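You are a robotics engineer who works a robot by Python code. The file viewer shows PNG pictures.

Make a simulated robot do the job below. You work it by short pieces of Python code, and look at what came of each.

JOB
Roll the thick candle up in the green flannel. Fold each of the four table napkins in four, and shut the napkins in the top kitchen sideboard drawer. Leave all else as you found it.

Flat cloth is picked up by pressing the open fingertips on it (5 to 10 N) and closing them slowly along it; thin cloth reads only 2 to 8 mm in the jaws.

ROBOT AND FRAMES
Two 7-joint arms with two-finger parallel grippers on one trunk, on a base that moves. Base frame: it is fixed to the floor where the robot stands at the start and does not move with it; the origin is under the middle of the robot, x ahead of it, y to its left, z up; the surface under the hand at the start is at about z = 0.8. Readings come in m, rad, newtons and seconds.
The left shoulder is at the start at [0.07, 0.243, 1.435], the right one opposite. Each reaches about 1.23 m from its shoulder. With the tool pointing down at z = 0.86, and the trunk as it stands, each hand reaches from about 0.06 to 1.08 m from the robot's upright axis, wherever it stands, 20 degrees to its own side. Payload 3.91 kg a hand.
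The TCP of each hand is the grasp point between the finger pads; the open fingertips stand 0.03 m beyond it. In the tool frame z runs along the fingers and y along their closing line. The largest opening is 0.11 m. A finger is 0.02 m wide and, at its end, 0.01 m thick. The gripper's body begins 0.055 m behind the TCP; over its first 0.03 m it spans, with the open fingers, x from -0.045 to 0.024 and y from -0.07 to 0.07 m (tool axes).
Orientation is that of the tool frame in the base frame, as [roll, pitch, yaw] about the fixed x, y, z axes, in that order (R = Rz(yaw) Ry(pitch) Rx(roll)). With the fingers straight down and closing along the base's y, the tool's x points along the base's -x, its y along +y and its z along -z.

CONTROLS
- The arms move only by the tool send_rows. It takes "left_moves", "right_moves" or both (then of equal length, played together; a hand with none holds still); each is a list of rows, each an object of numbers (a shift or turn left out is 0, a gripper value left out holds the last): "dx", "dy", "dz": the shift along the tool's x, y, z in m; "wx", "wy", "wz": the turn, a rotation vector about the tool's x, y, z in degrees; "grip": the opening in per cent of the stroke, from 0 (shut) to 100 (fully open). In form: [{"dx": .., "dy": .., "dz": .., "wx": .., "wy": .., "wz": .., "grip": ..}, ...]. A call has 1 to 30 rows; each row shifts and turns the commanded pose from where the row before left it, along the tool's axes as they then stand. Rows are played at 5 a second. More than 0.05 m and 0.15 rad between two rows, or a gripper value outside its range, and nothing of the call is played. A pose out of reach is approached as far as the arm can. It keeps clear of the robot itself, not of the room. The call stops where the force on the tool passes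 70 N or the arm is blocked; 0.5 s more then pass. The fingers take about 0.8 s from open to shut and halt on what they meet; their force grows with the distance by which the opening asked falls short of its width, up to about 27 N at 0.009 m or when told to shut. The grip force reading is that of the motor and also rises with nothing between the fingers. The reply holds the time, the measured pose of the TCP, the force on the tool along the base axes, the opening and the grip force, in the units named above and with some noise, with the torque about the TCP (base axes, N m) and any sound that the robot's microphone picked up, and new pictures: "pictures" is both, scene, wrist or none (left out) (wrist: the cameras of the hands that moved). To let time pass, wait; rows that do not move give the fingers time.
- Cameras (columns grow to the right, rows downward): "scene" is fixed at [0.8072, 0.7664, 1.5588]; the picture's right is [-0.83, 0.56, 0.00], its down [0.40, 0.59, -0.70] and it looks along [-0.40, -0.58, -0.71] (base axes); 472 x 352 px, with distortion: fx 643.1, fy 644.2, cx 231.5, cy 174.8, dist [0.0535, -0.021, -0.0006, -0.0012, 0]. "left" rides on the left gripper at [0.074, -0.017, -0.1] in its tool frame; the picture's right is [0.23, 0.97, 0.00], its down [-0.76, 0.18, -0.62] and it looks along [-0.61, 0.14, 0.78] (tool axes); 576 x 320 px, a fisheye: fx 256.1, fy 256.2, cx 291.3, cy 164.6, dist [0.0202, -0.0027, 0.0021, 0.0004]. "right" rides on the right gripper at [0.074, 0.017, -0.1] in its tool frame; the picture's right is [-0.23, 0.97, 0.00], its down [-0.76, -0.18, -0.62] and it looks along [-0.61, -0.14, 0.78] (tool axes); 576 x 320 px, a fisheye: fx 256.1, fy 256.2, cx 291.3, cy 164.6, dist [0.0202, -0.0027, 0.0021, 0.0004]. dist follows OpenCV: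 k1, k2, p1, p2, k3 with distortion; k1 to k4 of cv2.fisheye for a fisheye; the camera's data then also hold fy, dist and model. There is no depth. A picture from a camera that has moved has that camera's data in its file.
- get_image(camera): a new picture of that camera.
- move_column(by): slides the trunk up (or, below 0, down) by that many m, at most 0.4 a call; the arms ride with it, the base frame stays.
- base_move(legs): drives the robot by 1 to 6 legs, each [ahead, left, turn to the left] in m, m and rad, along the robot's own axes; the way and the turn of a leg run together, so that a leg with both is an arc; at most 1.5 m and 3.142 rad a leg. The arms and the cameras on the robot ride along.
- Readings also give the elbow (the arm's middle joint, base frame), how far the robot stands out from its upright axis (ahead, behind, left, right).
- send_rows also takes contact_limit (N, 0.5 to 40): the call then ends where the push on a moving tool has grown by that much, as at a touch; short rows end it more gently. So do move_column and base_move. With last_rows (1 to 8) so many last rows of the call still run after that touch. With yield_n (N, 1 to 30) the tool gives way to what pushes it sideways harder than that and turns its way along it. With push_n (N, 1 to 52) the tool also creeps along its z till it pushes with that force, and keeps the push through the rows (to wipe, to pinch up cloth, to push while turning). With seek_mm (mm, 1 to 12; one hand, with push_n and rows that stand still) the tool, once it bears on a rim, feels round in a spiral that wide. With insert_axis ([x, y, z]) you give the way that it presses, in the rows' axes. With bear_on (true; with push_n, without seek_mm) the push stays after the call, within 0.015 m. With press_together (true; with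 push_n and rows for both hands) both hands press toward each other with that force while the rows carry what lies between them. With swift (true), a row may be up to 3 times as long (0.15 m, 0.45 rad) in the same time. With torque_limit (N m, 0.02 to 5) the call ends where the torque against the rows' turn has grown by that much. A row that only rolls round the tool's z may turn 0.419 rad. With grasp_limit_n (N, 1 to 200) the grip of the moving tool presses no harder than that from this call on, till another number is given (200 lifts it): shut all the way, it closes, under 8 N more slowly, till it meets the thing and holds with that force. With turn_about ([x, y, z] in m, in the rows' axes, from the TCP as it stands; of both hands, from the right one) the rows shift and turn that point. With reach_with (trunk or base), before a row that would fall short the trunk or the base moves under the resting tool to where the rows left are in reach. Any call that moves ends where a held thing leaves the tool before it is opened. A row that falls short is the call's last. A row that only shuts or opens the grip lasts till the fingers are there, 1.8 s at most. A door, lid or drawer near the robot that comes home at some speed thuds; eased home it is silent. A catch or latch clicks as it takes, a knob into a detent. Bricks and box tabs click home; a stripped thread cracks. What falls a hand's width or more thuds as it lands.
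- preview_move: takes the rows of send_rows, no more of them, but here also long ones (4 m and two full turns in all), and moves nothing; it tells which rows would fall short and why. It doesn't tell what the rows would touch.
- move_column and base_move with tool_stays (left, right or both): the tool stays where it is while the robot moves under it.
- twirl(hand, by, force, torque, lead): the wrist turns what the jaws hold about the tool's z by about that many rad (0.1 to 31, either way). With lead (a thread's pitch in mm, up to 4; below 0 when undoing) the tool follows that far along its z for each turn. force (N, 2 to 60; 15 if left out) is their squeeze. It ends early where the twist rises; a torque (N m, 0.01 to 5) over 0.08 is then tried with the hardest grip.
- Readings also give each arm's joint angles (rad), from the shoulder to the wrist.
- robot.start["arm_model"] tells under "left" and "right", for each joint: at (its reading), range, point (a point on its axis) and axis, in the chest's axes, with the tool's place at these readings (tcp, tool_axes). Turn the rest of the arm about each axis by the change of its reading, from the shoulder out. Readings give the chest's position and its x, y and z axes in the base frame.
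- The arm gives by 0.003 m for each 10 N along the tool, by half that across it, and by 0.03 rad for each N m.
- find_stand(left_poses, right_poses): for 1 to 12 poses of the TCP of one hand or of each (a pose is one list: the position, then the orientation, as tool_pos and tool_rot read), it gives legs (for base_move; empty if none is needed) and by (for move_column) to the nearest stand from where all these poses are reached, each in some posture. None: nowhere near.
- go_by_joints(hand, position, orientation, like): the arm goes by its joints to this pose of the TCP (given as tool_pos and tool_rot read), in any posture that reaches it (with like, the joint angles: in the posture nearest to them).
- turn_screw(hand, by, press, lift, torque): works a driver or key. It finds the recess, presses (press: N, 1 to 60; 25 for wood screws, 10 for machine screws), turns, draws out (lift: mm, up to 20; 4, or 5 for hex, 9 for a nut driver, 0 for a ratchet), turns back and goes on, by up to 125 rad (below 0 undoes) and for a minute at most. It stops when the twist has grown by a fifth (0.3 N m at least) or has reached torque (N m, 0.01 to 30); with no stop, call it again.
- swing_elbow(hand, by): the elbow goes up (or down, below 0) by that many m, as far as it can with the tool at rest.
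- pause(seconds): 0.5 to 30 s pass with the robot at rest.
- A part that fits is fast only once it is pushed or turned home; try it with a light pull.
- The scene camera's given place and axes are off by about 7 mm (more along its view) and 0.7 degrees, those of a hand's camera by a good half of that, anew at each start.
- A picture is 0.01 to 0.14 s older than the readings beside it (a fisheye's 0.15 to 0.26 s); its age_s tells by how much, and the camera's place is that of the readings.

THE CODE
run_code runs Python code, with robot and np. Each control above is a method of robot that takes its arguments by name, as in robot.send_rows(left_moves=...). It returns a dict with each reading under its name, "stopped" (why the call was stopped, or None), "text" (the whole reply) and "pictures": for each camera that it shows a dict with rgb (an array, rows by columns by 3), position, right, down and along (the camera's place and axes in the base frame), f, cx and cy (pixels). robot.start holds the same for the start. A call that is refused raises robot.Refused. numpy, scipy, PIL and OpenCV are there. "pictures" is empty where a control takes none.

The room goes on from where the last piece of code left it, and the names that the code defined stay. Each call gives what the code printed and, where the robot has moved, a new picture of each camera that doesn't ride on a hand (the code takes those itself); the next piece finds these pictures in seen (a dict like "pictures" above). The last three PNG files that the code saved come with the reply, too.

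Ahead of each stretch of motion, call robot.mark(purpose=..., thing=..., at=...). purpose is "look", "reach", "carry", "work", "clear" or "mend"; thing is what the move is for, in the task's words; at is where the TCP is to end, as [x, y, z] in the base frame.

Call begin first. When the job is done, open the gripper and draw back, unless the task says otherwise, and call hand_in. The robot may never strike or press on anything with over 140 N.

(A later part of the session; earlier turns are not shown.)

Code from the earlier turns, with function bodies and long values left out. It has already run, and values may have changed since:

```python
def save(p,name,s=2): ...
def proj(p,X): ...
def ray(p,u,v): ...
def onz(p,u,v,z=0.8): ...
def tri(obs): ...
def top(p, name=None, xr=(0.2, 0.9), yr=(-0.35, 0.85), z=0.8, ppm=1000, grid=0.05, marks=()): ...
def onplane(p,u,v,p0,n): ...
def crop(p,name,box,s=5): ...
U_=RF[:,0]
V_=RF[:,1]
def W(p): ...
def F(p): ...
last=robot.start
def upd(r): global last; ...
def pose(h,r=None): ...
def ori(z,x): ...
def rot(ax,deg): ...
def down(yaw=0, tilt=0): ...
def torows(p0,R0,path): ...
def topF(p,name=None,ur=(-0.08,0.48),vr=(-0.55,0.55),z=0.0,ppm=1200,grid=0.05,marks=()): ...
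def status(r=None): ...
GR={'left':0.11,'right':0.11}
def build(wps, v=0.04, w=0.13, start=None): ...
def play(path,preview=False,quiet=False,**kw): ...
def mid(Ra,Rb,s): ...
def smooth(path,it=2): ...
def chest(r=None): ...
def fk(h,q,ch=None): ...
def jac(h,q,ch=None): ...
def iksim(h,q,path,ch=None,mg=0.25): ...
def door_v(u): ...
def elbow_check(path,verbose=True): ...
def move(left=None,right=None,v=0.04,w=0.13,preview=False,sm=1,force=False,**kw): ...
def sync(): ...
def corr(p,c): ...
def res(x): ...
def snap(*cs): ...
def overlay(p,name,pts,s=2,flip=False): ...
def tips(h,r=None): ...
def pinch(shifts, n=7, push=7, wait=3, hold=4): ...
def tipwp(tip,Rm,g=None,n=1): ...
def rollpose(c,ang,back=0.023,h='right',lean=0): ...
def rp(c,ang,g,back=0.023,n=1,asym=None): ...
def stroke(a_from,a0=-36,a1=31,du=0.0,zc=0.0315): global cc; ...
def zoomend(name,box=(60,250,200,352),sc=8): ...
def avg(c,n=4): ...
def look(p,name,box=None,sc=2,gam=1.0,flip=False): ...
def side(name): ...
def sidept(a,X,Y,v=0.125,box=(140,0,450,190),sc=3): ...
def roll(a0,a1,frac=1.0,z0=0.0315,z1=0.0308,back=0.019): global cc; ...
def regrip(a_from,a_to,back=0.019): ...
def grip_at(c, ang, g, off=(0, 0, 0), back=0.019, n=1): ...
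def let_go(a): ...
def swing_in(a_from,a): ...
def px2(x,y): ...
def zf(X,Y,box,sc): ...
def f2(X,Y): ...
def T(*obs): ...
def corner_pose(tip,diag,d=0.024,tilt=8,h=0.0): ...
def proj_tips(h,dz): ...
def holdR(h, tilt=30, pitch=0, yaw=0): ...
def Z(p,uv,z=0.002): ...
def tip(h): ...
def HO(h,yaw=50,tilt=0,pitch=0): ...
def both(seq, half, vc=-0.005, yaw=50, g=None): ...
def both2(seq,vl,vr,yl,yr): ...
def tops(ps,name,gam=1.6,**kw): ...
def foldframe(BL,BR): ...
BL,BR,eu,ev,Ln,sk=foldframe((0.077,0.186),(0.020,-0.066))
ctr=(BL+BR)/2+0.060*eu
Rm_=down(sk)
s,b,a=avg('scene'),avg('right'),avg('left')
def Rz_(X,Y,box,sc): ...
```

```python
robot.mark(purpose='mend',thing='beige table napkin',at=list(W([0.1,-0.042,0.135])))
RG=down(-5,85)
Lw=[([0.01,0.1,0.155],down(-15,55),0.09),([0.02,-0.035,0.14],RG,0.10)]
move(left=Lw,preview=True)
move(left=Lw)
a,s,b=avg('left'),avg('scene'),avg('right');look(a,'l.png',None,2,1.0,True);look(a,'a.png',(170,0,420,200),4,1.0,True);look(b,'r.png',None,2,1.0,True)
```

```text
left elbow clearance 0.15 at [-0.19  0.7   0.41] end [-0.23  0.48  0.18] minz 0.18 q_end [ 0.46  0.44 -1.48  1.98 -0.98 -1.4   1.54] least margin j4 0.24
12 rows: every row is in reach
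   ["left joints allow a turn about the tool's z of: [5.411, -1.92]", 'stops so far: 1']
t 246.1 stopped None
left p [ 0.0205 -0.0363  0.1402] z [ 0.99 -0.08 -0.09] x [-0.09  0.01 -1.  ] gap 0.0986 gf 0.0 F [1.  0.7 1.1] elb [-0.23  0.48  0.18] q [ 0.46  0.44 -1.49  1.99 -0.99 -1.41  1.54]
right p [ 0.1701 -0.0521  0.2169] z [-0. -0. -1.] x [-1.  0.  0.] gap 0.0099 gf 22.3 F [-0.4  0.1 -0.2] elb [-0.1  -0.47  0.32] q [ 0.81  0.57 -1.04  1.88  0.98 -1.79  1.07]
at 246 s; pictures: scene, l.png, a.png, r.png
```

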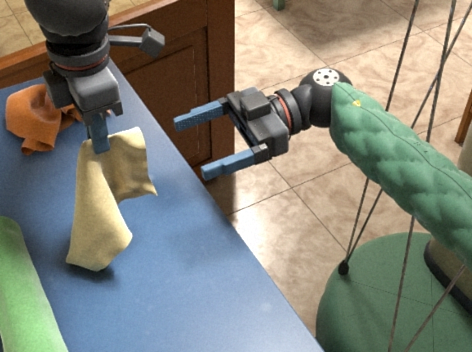

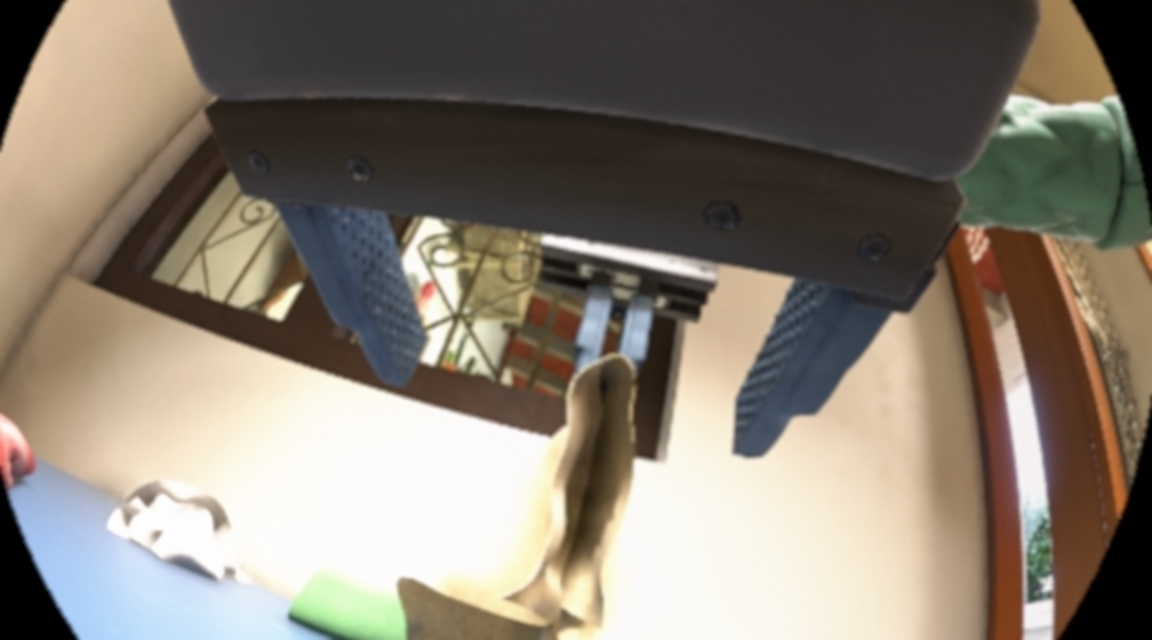

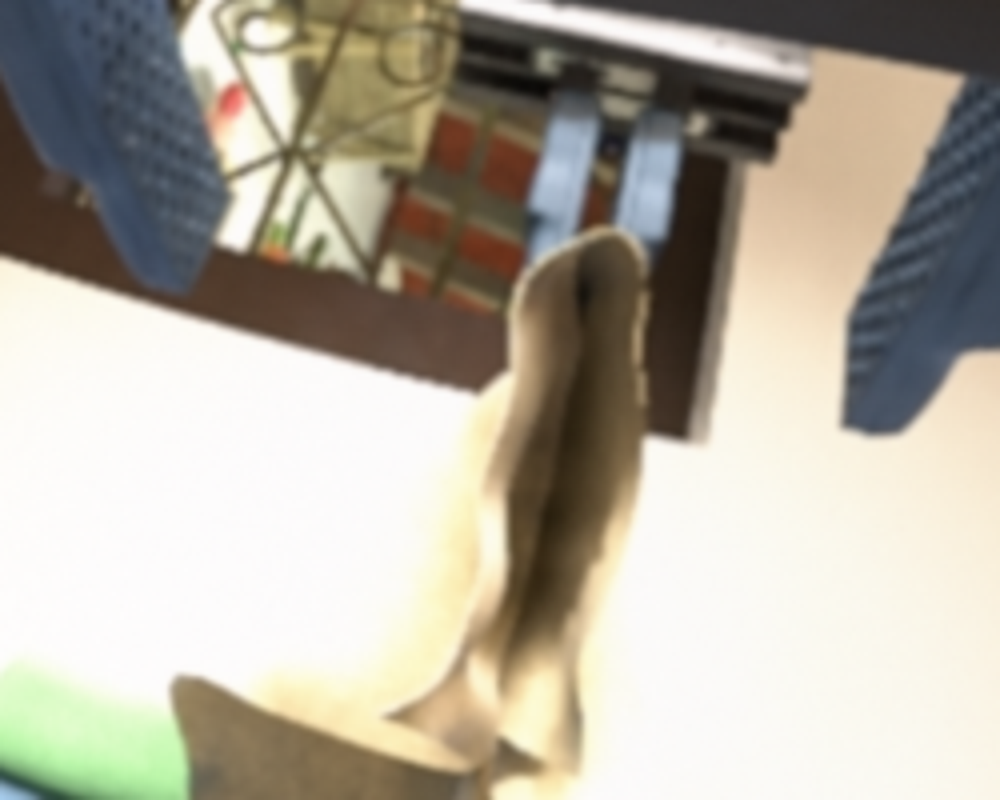

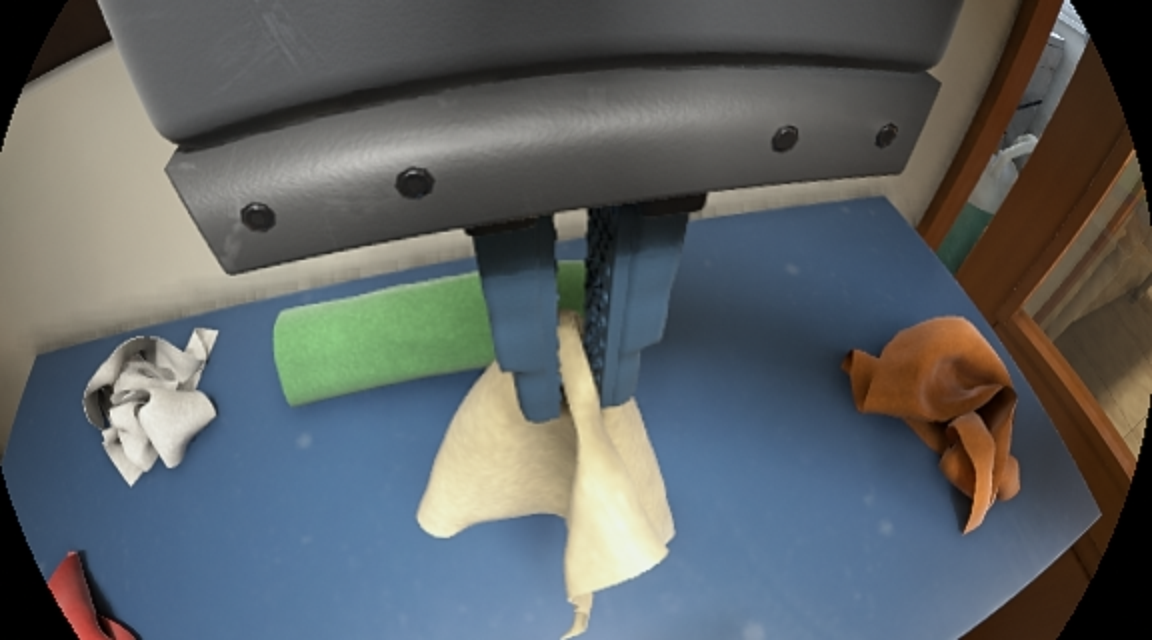

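```python
bx=(170,0,420,200)
M1=T((a,zf(605,228,bx,4)),(s,px2(276,257)))
Ac=T((a,zf(385,716,bx,4)),(s,px2(317,394)))
Cc=T((a,zf(578,775,bx,4)),(b,f2(675,538)))
for X,Y in ((483,500),(640,470),(590,580)):
    print([F(onplane(a,*zf(X,Y,bx,4),W([u,0,0]),U_)).round(3) for u in (0.11,0.13)])
```

```text
[ 0.115  -0.0544  0.1923] [[np.float64(-0.0), np.float64(0.0)], [np.float64(-0.0), np.float64(0.0)]]
[ 0.1071 -0.0333  0.0757] [[np.float64(1.7), np.float64(-0.8)], [np.float64(-0.4), np.float64(-0.9)]]
[ 0.1425 -0.0867  0.0757] [[np.float64(-12.6), np.float64(0.5)], [np.float64(11.4), np.float64(-2.3)]]
[array([ 0.11 , -0.042,  0.123]), array([ 0.13 , -0.042,  0.127])]
[array([ 0.11 , -0.072,  0.136]), array([ 0.13 , -0.074,  0.142])]
[array([ 0.11 , -0.066,  0.112]), array([ 0.13 , -0.068,  0.115])]
at 246 s; pictures: none, as the robot has not moved
```

```python
RG=down(0,88)
move(left=[tipwp([0.095,-0.056,0.133],RG,0.08),tipwp([0.145,-0.056,0.132],RG,0.07,3),(None,None,0.0,5),(None,None,None,2)],sm=0)
a,s,b=avg('left'),avg('scene'),avg('right');look(a,'a.png',(170,0,420,200),4,1.0,True);look(s,'s.png',(50,90,220,285),4,1.0)
```

```text
["left joints allow a turn about the tool's z of: [5.585, -1.571]", 'stops so far: 1']
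t 258.9 stopped None
left p [ 0.115  -0.056   0.1332] z [ 1.   -0.   -0.04] x [-0.04 -0.   -1.  ] gap 0.0022 gf 10.8 F [1.1 0.8 1.5] elb [-0.19  0.43  0.19] q [ 0.53  0.34 -1.42  1.8  -0.97 -1.39  1.59]
right p [ 0.17  -0.052  0.217] z [-0. -0. -1.] x [-1.  0.  0.] gap 0.0099 gf 22.1 F [-0.2  0.2  0. ] elb [-0.1  -0.47  0.32] q [ 0.81  0.57 -1.04  1.88  0.98 -1.79  1.07]
at 259 s; pictures: scene, a.png, s.png
```

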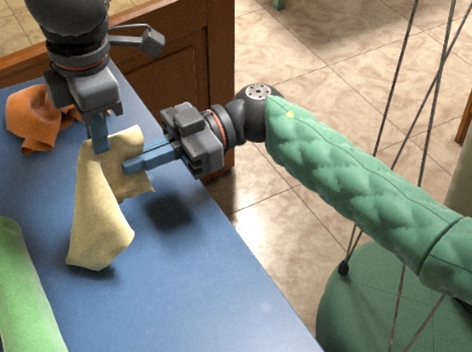

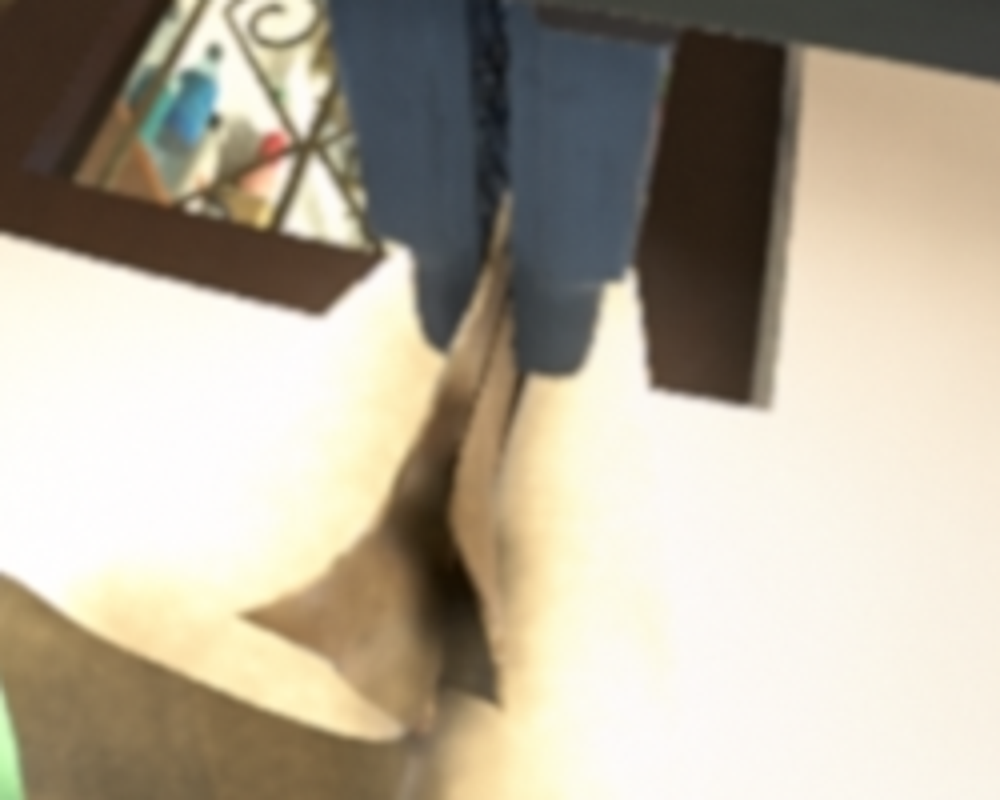

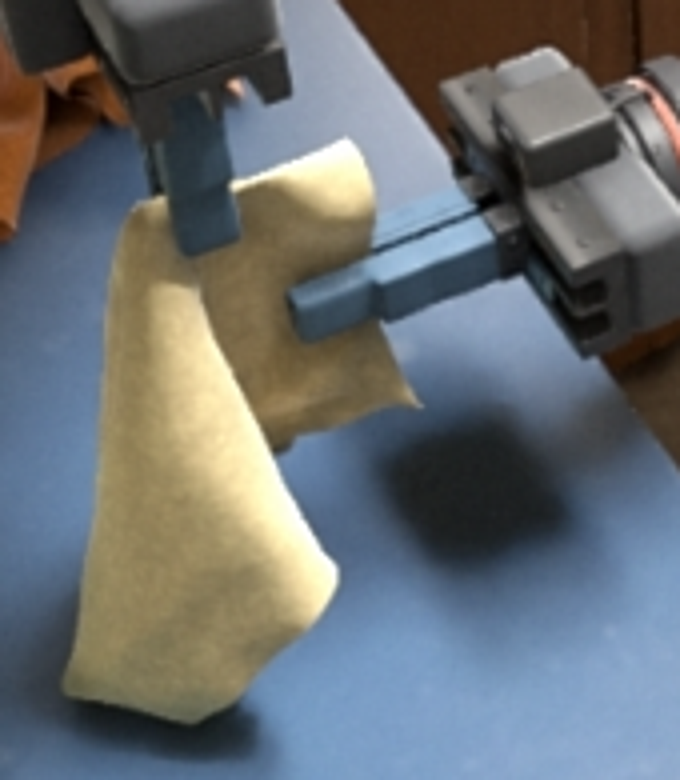

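```python
upd(robot.send_rows(left_moves=[dict(grip=0)],right_moves=[dict(grip=35)]));GR['left']=0;GR['right']=0.0385;sync()
print(last['left_finger_gap'],last['left_grip_force'],last['t'])
robot.mark(purpose='work',thing='beige table napkin',at=list(W([0.0,0.135,0.27])))
Lw=[tipwp([0.135,-0.04,0.14],down(-3,84),None,2),tipwp([0.10,0.04,0.22],down(-40,50)),tipwp([0.03,0.135,0.26],down(-90,10))]
Rw=[([0.175,-0.07,0.265],down(0,5)),([0.16,-0.15,0.25],down(35,25)),([0.10,-0.16,0.2],down(80,50))]
move(left=Lw,right=Rw,preview=True)
```

```text
0.0022 11.8 260.5
   left elbow clearance 0.19 at [-0.09  0.66  0.53] end [-0.07  0.65  0.59] minz 0.19 q_end [ 1.48  0.83 -1.82  2.23  1.35 -1.19 -0.14] least margin j4 0.26
   right elbow clearance 0.10 at [-0.26 -0.66  0.41] end [-0.26 -0.66  0.41] minz 0.35 q_end [ 0.66  1.06 -1.09  2.    1.65 -0.73 -0.83] least margin j6 0.25
18 rows: every row is in reach
at 261 s; pictures: scene
```

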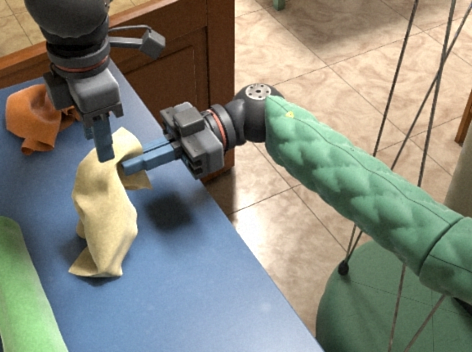

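```python
Lw=[tipwp([0.135,-0.04,0.14],down(-3,84),None,2),tipwp([0.11,0.04,0.22],down(-40,50)),tipwp([0.05,0.135,0.255],down(-90,15))]
Rw=[([0.175,-0.07,0.25],down(0,8)),([0.15,-0.13,0.22],down(25,25)),([0.08,-0.13,0.19],down(55,40),0.08)]
move(left=Lw,right=Rw,preview=True)
move(left=Lw,right=Rw)
a,b,s=snap('left','right','scene');look(a,'l.png',None,2,1.3,True);look(b,'r.png',None,2,1.3,True);look(s,'s.png',None,2,1.3)
```

```text
left elbow clearance 0.19 at [-0.09  0.66  0.55] end [-0.08  0.66  0.59] minz 0.19 q_end [ 1.48  0.85 -1.84  2.19  1.38 -1.08 -0.21] least margin j4 0.29
   right elbow clearance 0.11 at [-0.26 -0.65  0.39] end [-0.26 -0.65  0.39] minz 0.33 q_end [ 0.65  1.02 -1.15  2.16  0.88 -0.8   0.15] least margin j6 0.25
18 rows: every row is in reach
   left elbow clearance 0.19 at [-0.09  0.66  0.55] end [-0.08  0.66  0.59] minz 0.19 q_end [ 1.48  0.85 -1.84  2.19  1.38 -1.08 -0.21] least margin j4 0.29
   right elbow clearance 0.11 at [-0.26 -0.65  0.39] end [-0.26 -0.65  0.39] minz 0.33 q_end [ 0.65  1.02 -1.15  2.16  0.88 -0.8   0.15] least margin j6 0.25
Traceback (most recent call last):
  File "code75", line 5, in <module>
    move(left=Lw,right=Rw)
    ~~~~^^^^^^^^^^^^^^^^^^
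  File "code10", line 32, in move
    elbow_check(path);raise RuntimeError('elbow too near')
                      ^^^^^^^^^^^^^^^^^^^^^^^^^^^^^^^^^^^^
RuntimeError: elbow too near
at 261 s; pictures: scene
```

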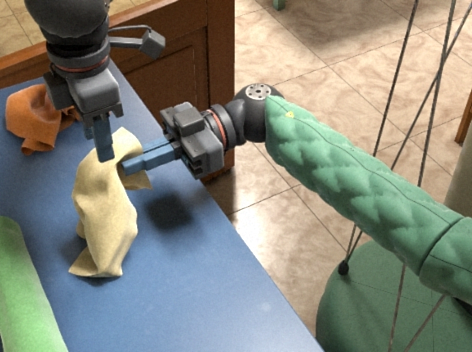

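```python
Rw=[([0.175,-0.06,0.245],down(0,5)),([0.16,-0.08,0.23],down(30,18)),([0.12,-0.08,0.2],down(75,25),0.08)]
move(left=Lw,right=Rw,preview=True)
move(left=Lw,right=Rw)
a,b,s=snap('left','right','scene');look(a,'l.png',None,2,1.3,True);look(b,'r.png',None,2,1.3,True);look(s,'s.png',None,2,1.3)
```

```text
left elbow clearance 0.19 at [-0.09  0.66  0.55] end [-0.08  0.66  0.59] minz 0.19 q_end [ 1.48  0.85 -1.84  2.19  1.38 -1.08 -0.21] least margin j4 0.29
   right elbow clearance 0.15 at [-0.16 -0.59  0.38] end [-0.16 -0.59  0.38] minz 0.34 q_end [ 0.83  0.84 -1.2   2.02  1.16 -1.17 -0.24] least margin j6 0.25
18 rows: every row is in reach
   ["left joints allow a turn about the tool's z of: [2.793, -3.142]", "right joints allow a turn about the tool's z of: [4.014, -2.793]", 'stops so far: 1']
t 265.1 stopped None
left p [0.0499 0.142  0.2836] z [-0.   -0.26 -0.96] x [ 0.    0.96 -0.26] gap 0.0022 gf 10.6 F [-0.5 -0.   0.1] elb [-0.08  0.66  0.59] q [ 1.47  0.85 -1.81  2.21  1.36 -1.1  -0.19]
right p [ 0.1196 -0.0794  0.2002] z [ 0.11  0.41 -0.91] x [-0.24 -0.88 -0.42] gap 0.0796 gf 0.1 F [-0.8 -0.1  0.2] elb [-0.17 -0.58  0.38] q [ 0.79  0.84 -1.16  2.04  1.14 -1.19 -0.24]
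at 266 s; pictures: scene, l.png, r.png, s.png
```

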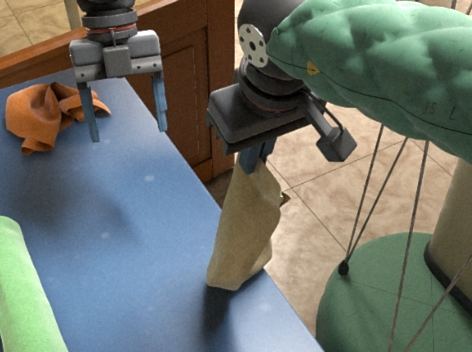

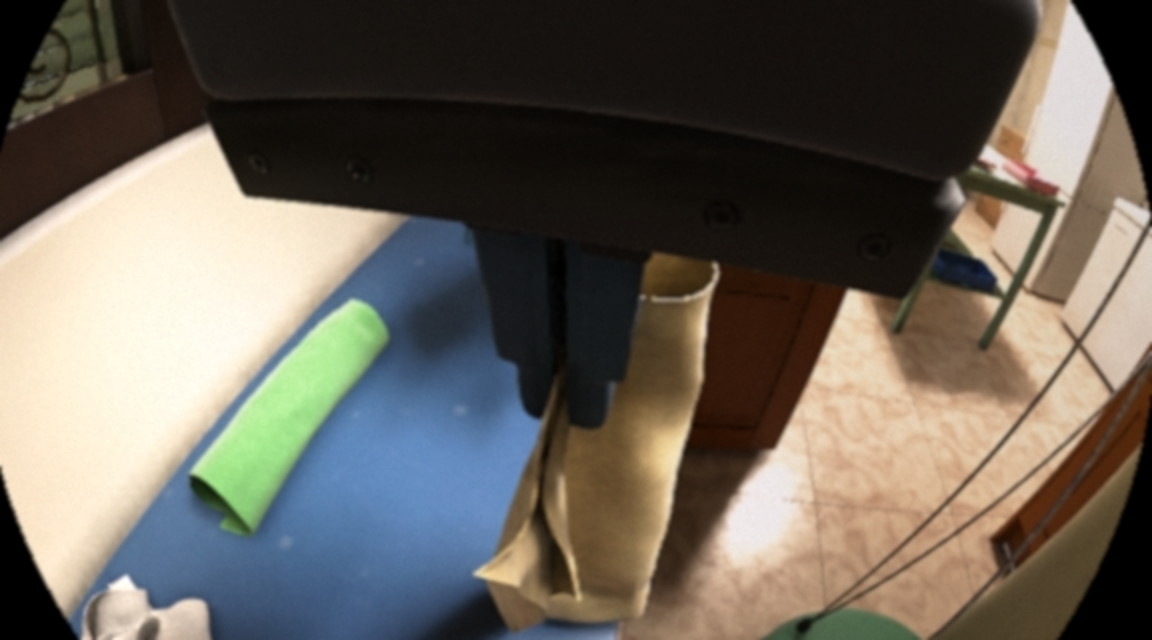

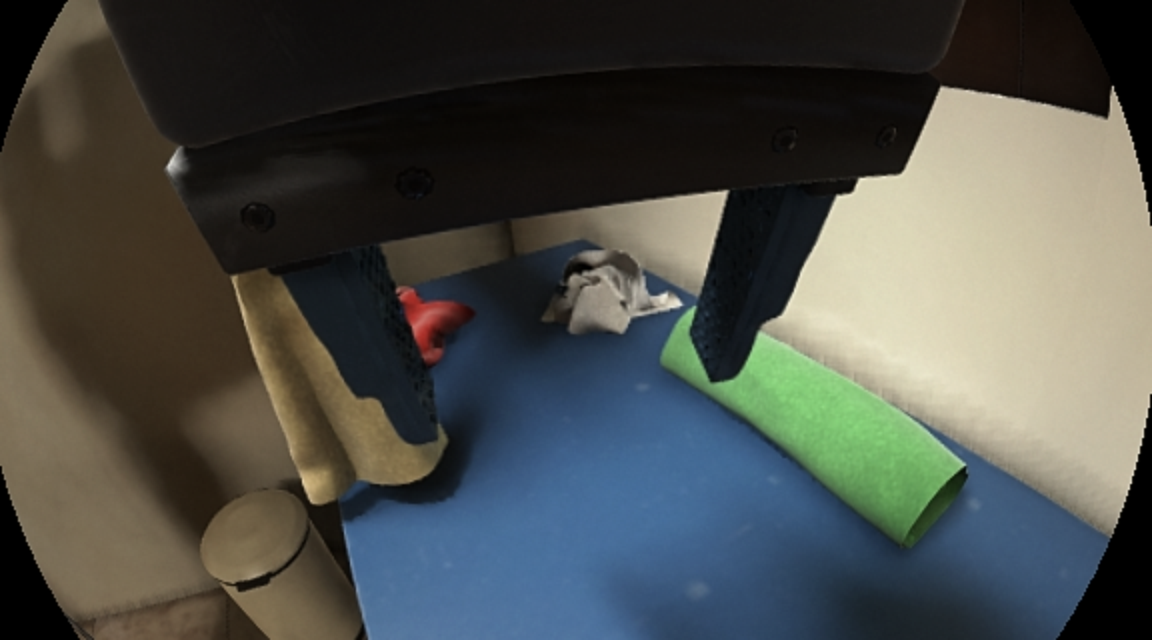

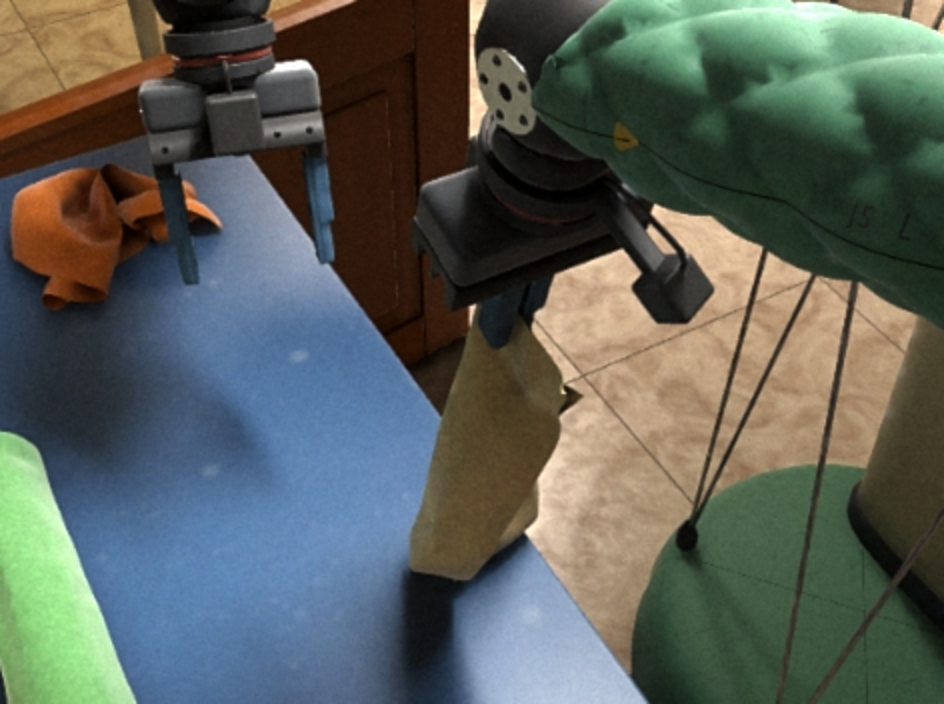

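```python
def HS(h,pitch,tilt=0): return rot([0,1,0],-pitch)@down(-90 if h=='left' else 90,tilt)
Lw=[tipwp([-0.02,0.135,0.21],HS('left',0,8)),tipwp([-0.035,0.135,0.12],HS('left',-5)),tipwp([-0.02,0.135,0.05],HS('left',-15),None,3),tipwp([0.05,0.135,0.03],HS('left',-30),None,3),tipwp([0.165,0.135,0.04],HS('left',-30),None,5)]
move(left=Lw,right=[([0.1,-0.08,0.17],down(75,25)),([0.08,-0.06,0.14],down(75,25))],preview=True)
move(left=Lw,right=[([0.1,-0.08,0.17],down(75,25)),([0.08,-0.06,0.14],down(75,25))])
a,b,s=snap('left','right','scene');look(a,'l.png',None,2,1.5,True);look(b,'r.png',None,2,1.5,True);tops([a,b],'t.png',ur=(-0.07,0.22),vr=(0.0,0.28),ppm=2400,grid=0.02,z=0.003)
```

```text
left elbow clearance 0.19 at [-0.07  0.66  0.58] end [0.01 0.49 0.47] minz 0.47 q_end [ 1.26  0.46 -1.88  1.38  1.8  -1.4  -0.7 ] least margin j4 0.24
   right elbow clearance 0.16 at [-0.18 -0.58  0.36] end [-0.19 -0.57  0.34] minz 0.34 q_end [ 0.72  0.81 -1.2   2.03  1.03 -1.13 -0.21] least margin j4 0.48
17 rows: every row is in reach
   ["left joints allow a turn about the tool's z of: [2.269, -3.84]", "right joints allow a turn about the tool's z of: [4.014, -2.967]", 'stops so far: 1']
t 270.9 stopped None
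left p [0.1792 0.1363 0.0667] z [-0.5   0.   -0.87] x [-0.  1.  0.] gap 0.0022 gf 11.0 F [-0.3  0.4  0.8] elb [0.01 0.5  0.47] q [ 1.26  0.48 -1.87  1.42  1.78 -1.4  -0.67]
right p [ 0.0797 -0.061   0.1401] z [ 0.11  0.41 -0.91] x [-0.24 -0.88 -0.42] gap 0.0796 gf 0.1 F [-1.2 -0.   0. ] elb [-0.19 -0.57  0.35] q [ 0.71  0.83 -1.2   2.06  1.02 -1.13 -0.2 ]
at 271 s; pictures: scene, l.png, r.png, t.png
```

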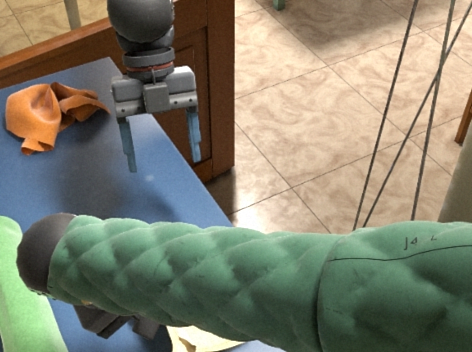

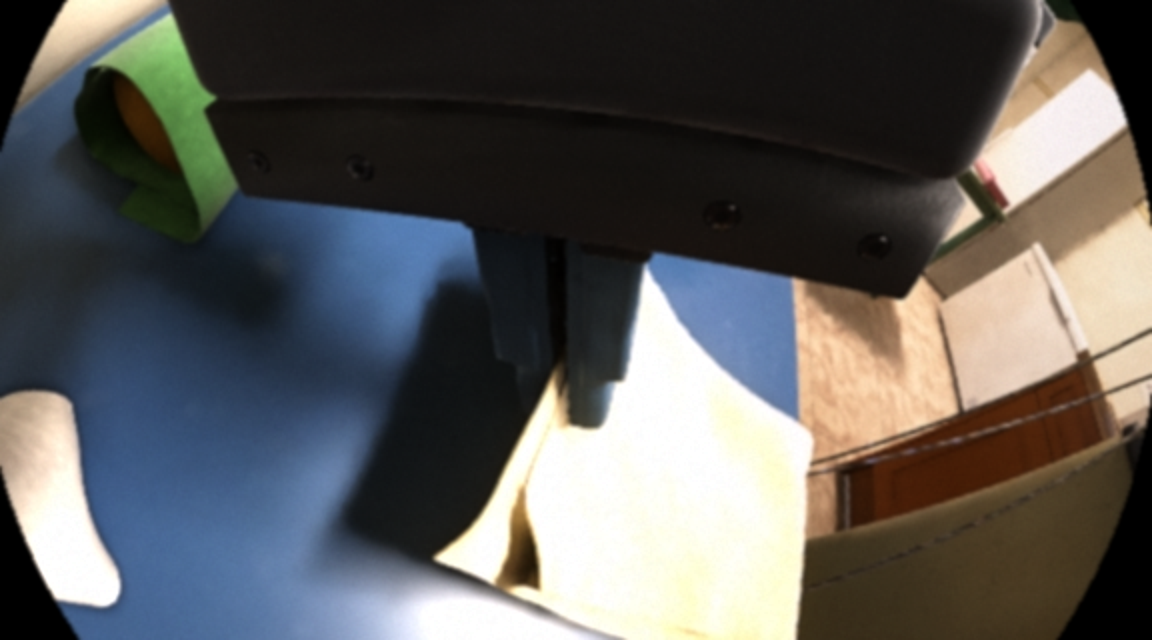

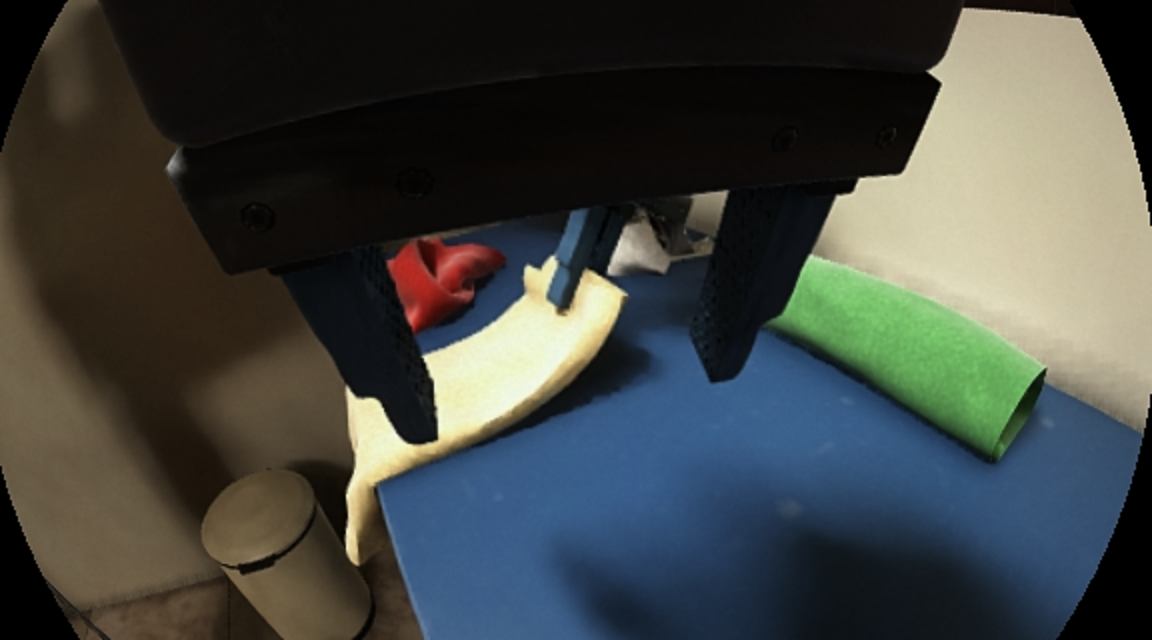

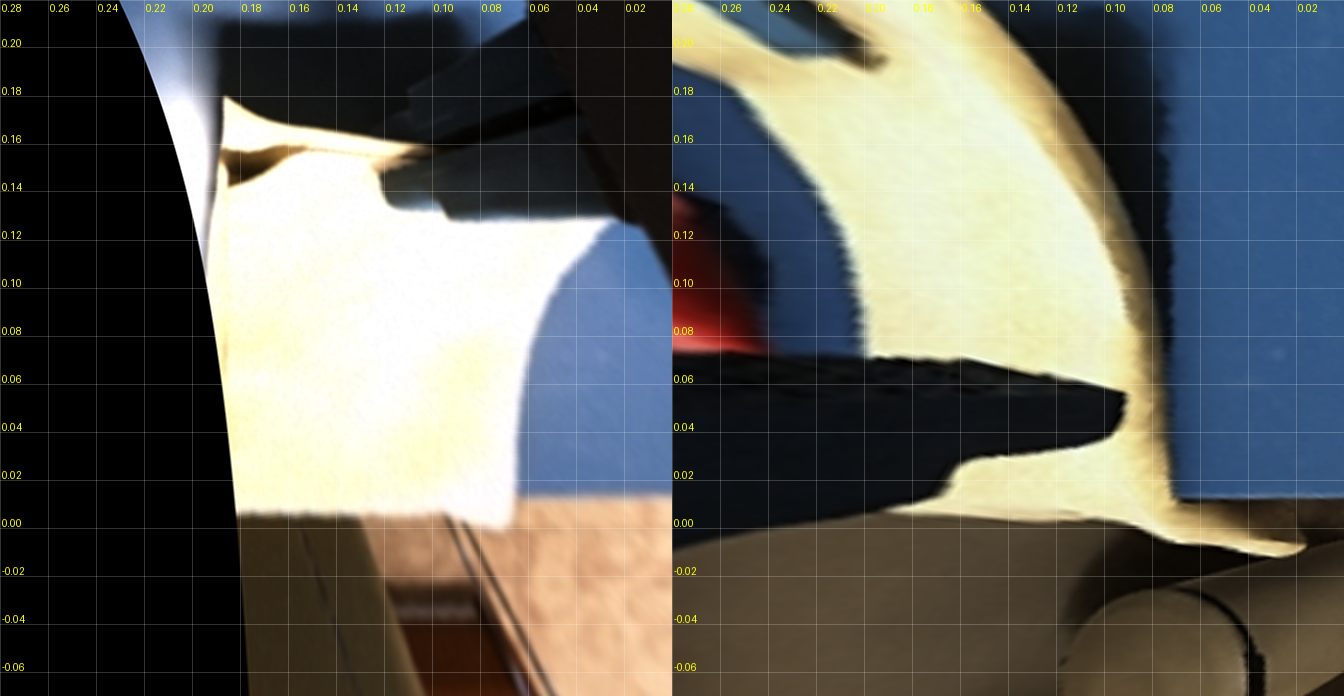

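```python
move(left=[tipwp([0.203,0.135,0.04],HS('left',-25),None,3)],quiet=True)
a,b,s=snap('left','right','scene');look(a,'l.png',None,2,2,True);look(b,'r.png',(300,0,460,160),6,2,True)
```

```text
["left joints allow a turn about the tool's z of: [2.269, -3.84]", 'stops so far: 1']
at 273 s; pictures: scene, l.png, r.png
```

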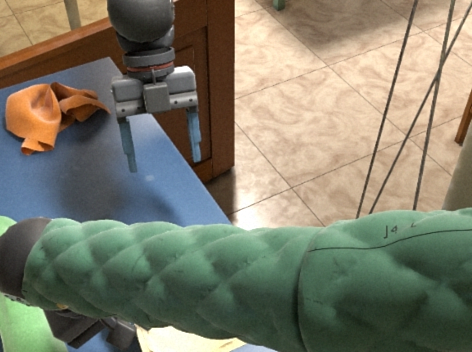

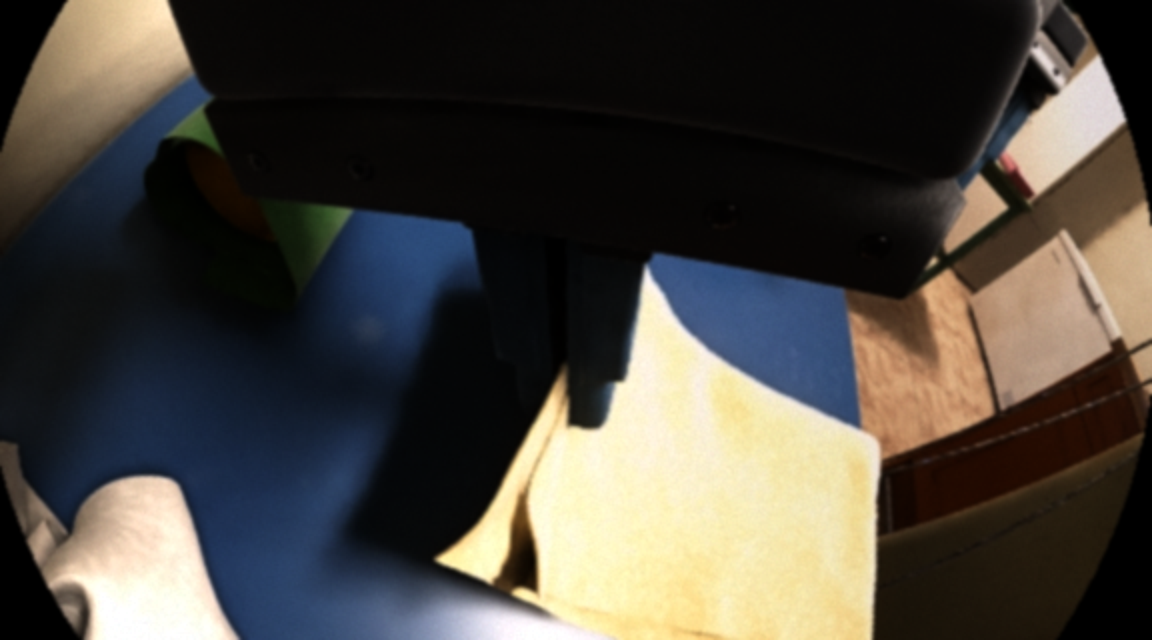

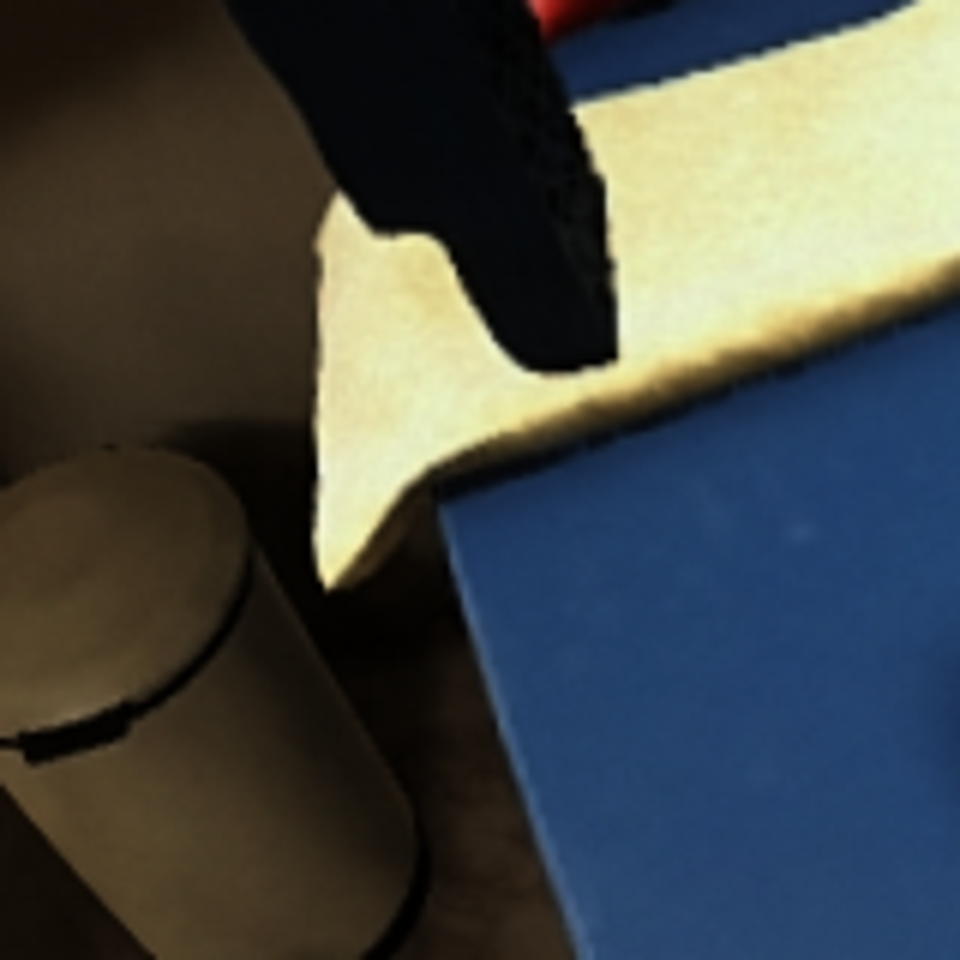

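```python
bx=(300,0,460,160)
print([F(onplane(b,*zf(X,Y,bx,6),W([0,v,0]),V_)).round(3) for X,Y,v in ((328,590,0.073),(432,475,0.073),(318,245,0.19))])
arc=[(0.165,0.085,-8),(0.11,0.092,18),(0.06,0.07,42),(0.03,0.04,58),(0.02,0.022,66)]
Lw=[tipwp([u,0.135,z],HS('left',t),None,2) for u,z,t in arc]
move(left=Lw,preview=True)
move(left=Lw)
a,b,s=snap('left','right','scene');look(a,'l.png',None,2,1.6,True);look(b,'r.png',(240,0,480,200),4,1.6,True);look(s,'s.png',None,2,1.6)
```

```text
[array([-0.016,  0.073, -0.015]), array([0.013, 0.073, 0.005]), array([-0.004,  0.19 , -0.008])]
   left elbow clearance 0.27 at [-0.03  0.58  0.5 ] end [-0.06  0.54  0.38] minz 0.38 q_end [ 1.04  0.56 -2.24  2.04 -0.44 -1.64  0.59] least margin j3 0.33
16 rows: every row is in reach
   ["left joints allow a turn about the tool's z of: [3.84, -4.014]", 'stops so far: 1']
t 276.7 stopped None
left p [-0.0075  0.1357  0.0341] z [ 0.92 -0.   -0.4 ] x [0. 1. 0.] gap 0.0022 gf 10.6 F [0.7 0.2 0.8] elb [-0.09  0.56  0.36] q [ 0.98  0.6  -2.17  2.05 -0.48 -1.63  0.52]
right p [ 0.0801 -0.0611  0.1398] z [ 0.11  0.41 -0.91] x [-0.24 -0.88 -0.42] gap 0.0796 gf 0.0 F [-0.6  0.1 -0.2] elb [-0.19 -0.57  0.34] q [ 0.71  0.82 -1.2   2.05  1.02 -1.13 -0.2 ]
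at 277 s; pictures: scene, l.png, r.png, s.png
```

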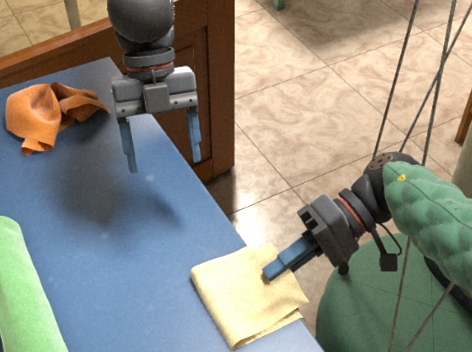

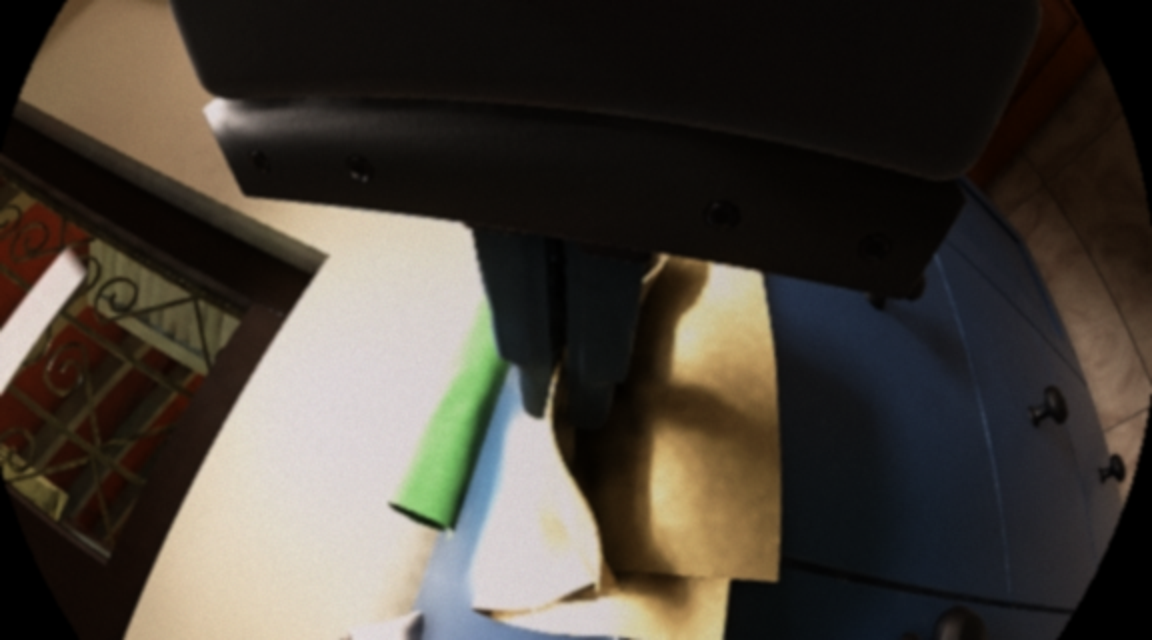

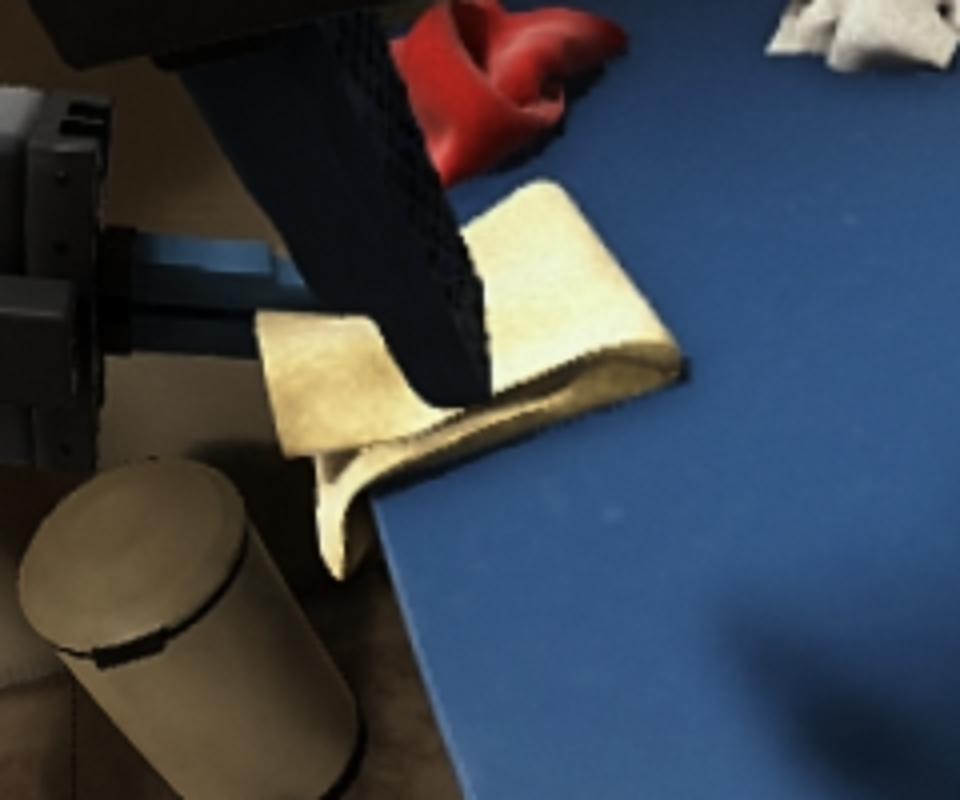

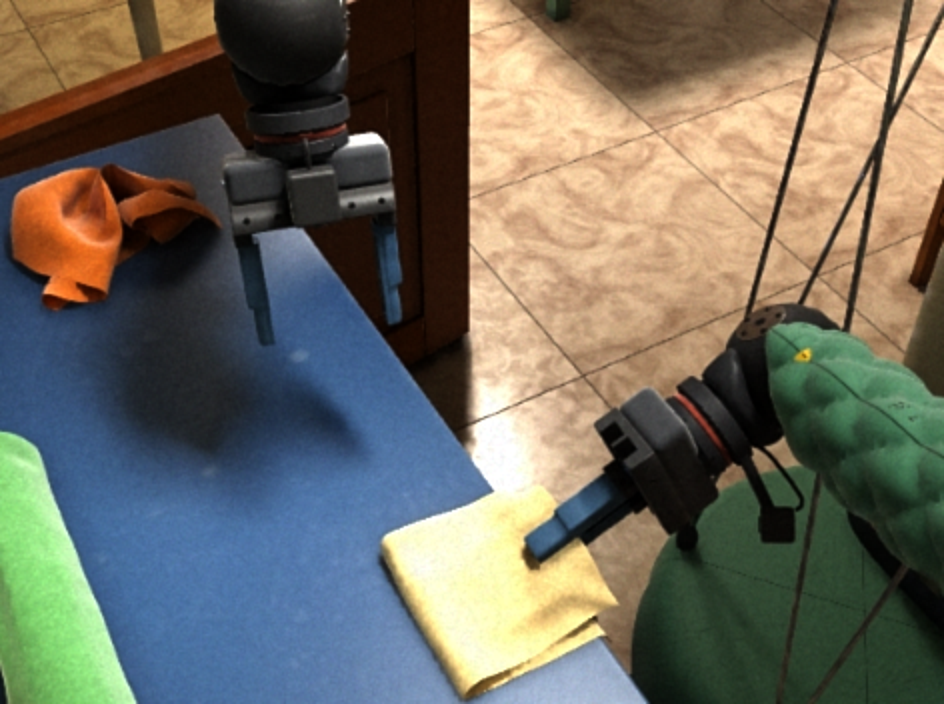

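```python
Rl=pose('left')[1];yl=Rl[:,1]*np.sign(Rl[2,1]);tl=tip('left')+[-0.004,0,-0.002]
robot.mark(purpose='clear',thing='beige table napkin',at=list(W([-0.07,0.135,0.07])))
move(left=[tipwp(tl,Rl,None,1),tipwp(tl+0.012*yl,Rl,0.024,2),tipwp(tl+0.013*yl+[-0.02,0,-0.002],Rl,0.026,2),tipwp(tl+0.013*yl+[-0.05,0,0.0],Rl,0.026,2),tipwp([-0.04,0.17,0.10],HS('left',45),0.036)],sm=0)
a,b,s=snap('left','right','scene');look(b,'r.png',(240,0,480,200),4,1.6,True);look(s,'s.png',None,2,1.6);tops([s,b],'t.png',ur=(-0.07,0.16),vr=(0.0,0.28),ppm=2400,grid=0.02,z=0.008)
```

```text
["left joints allow a turn about the tool's z of: [3.84, -4.363]", 'stops so far: 1']
t 279.9 stopped None
left p [-0.0609  0.1715  0.1211] z [ 0.71  0.   -0.71] x [0. 1. 0.] gap 0.0363 gf 0.1 F [0.2 0.  0.7] elb [-0.12  0.64  0.41] q [ 1.03  0.78 -2.05  2.35 -0.1  -1.55  0.33]
right p [ 0.0799 -0.0604  0.1401] z [ 0.11  0.41 -0.91] x [-0.24 -0.88 -0.42] gap 0.0796 gf 0.1 F [-1.   0.2 -0.2] elb [-0.19 -0.57  0.35] q [ 0.71  0.82 -1.2   2.05  1.02 -1.13 -0.2 ]
at 280 s; pictures: scene, r.png, s.png, t.png
```

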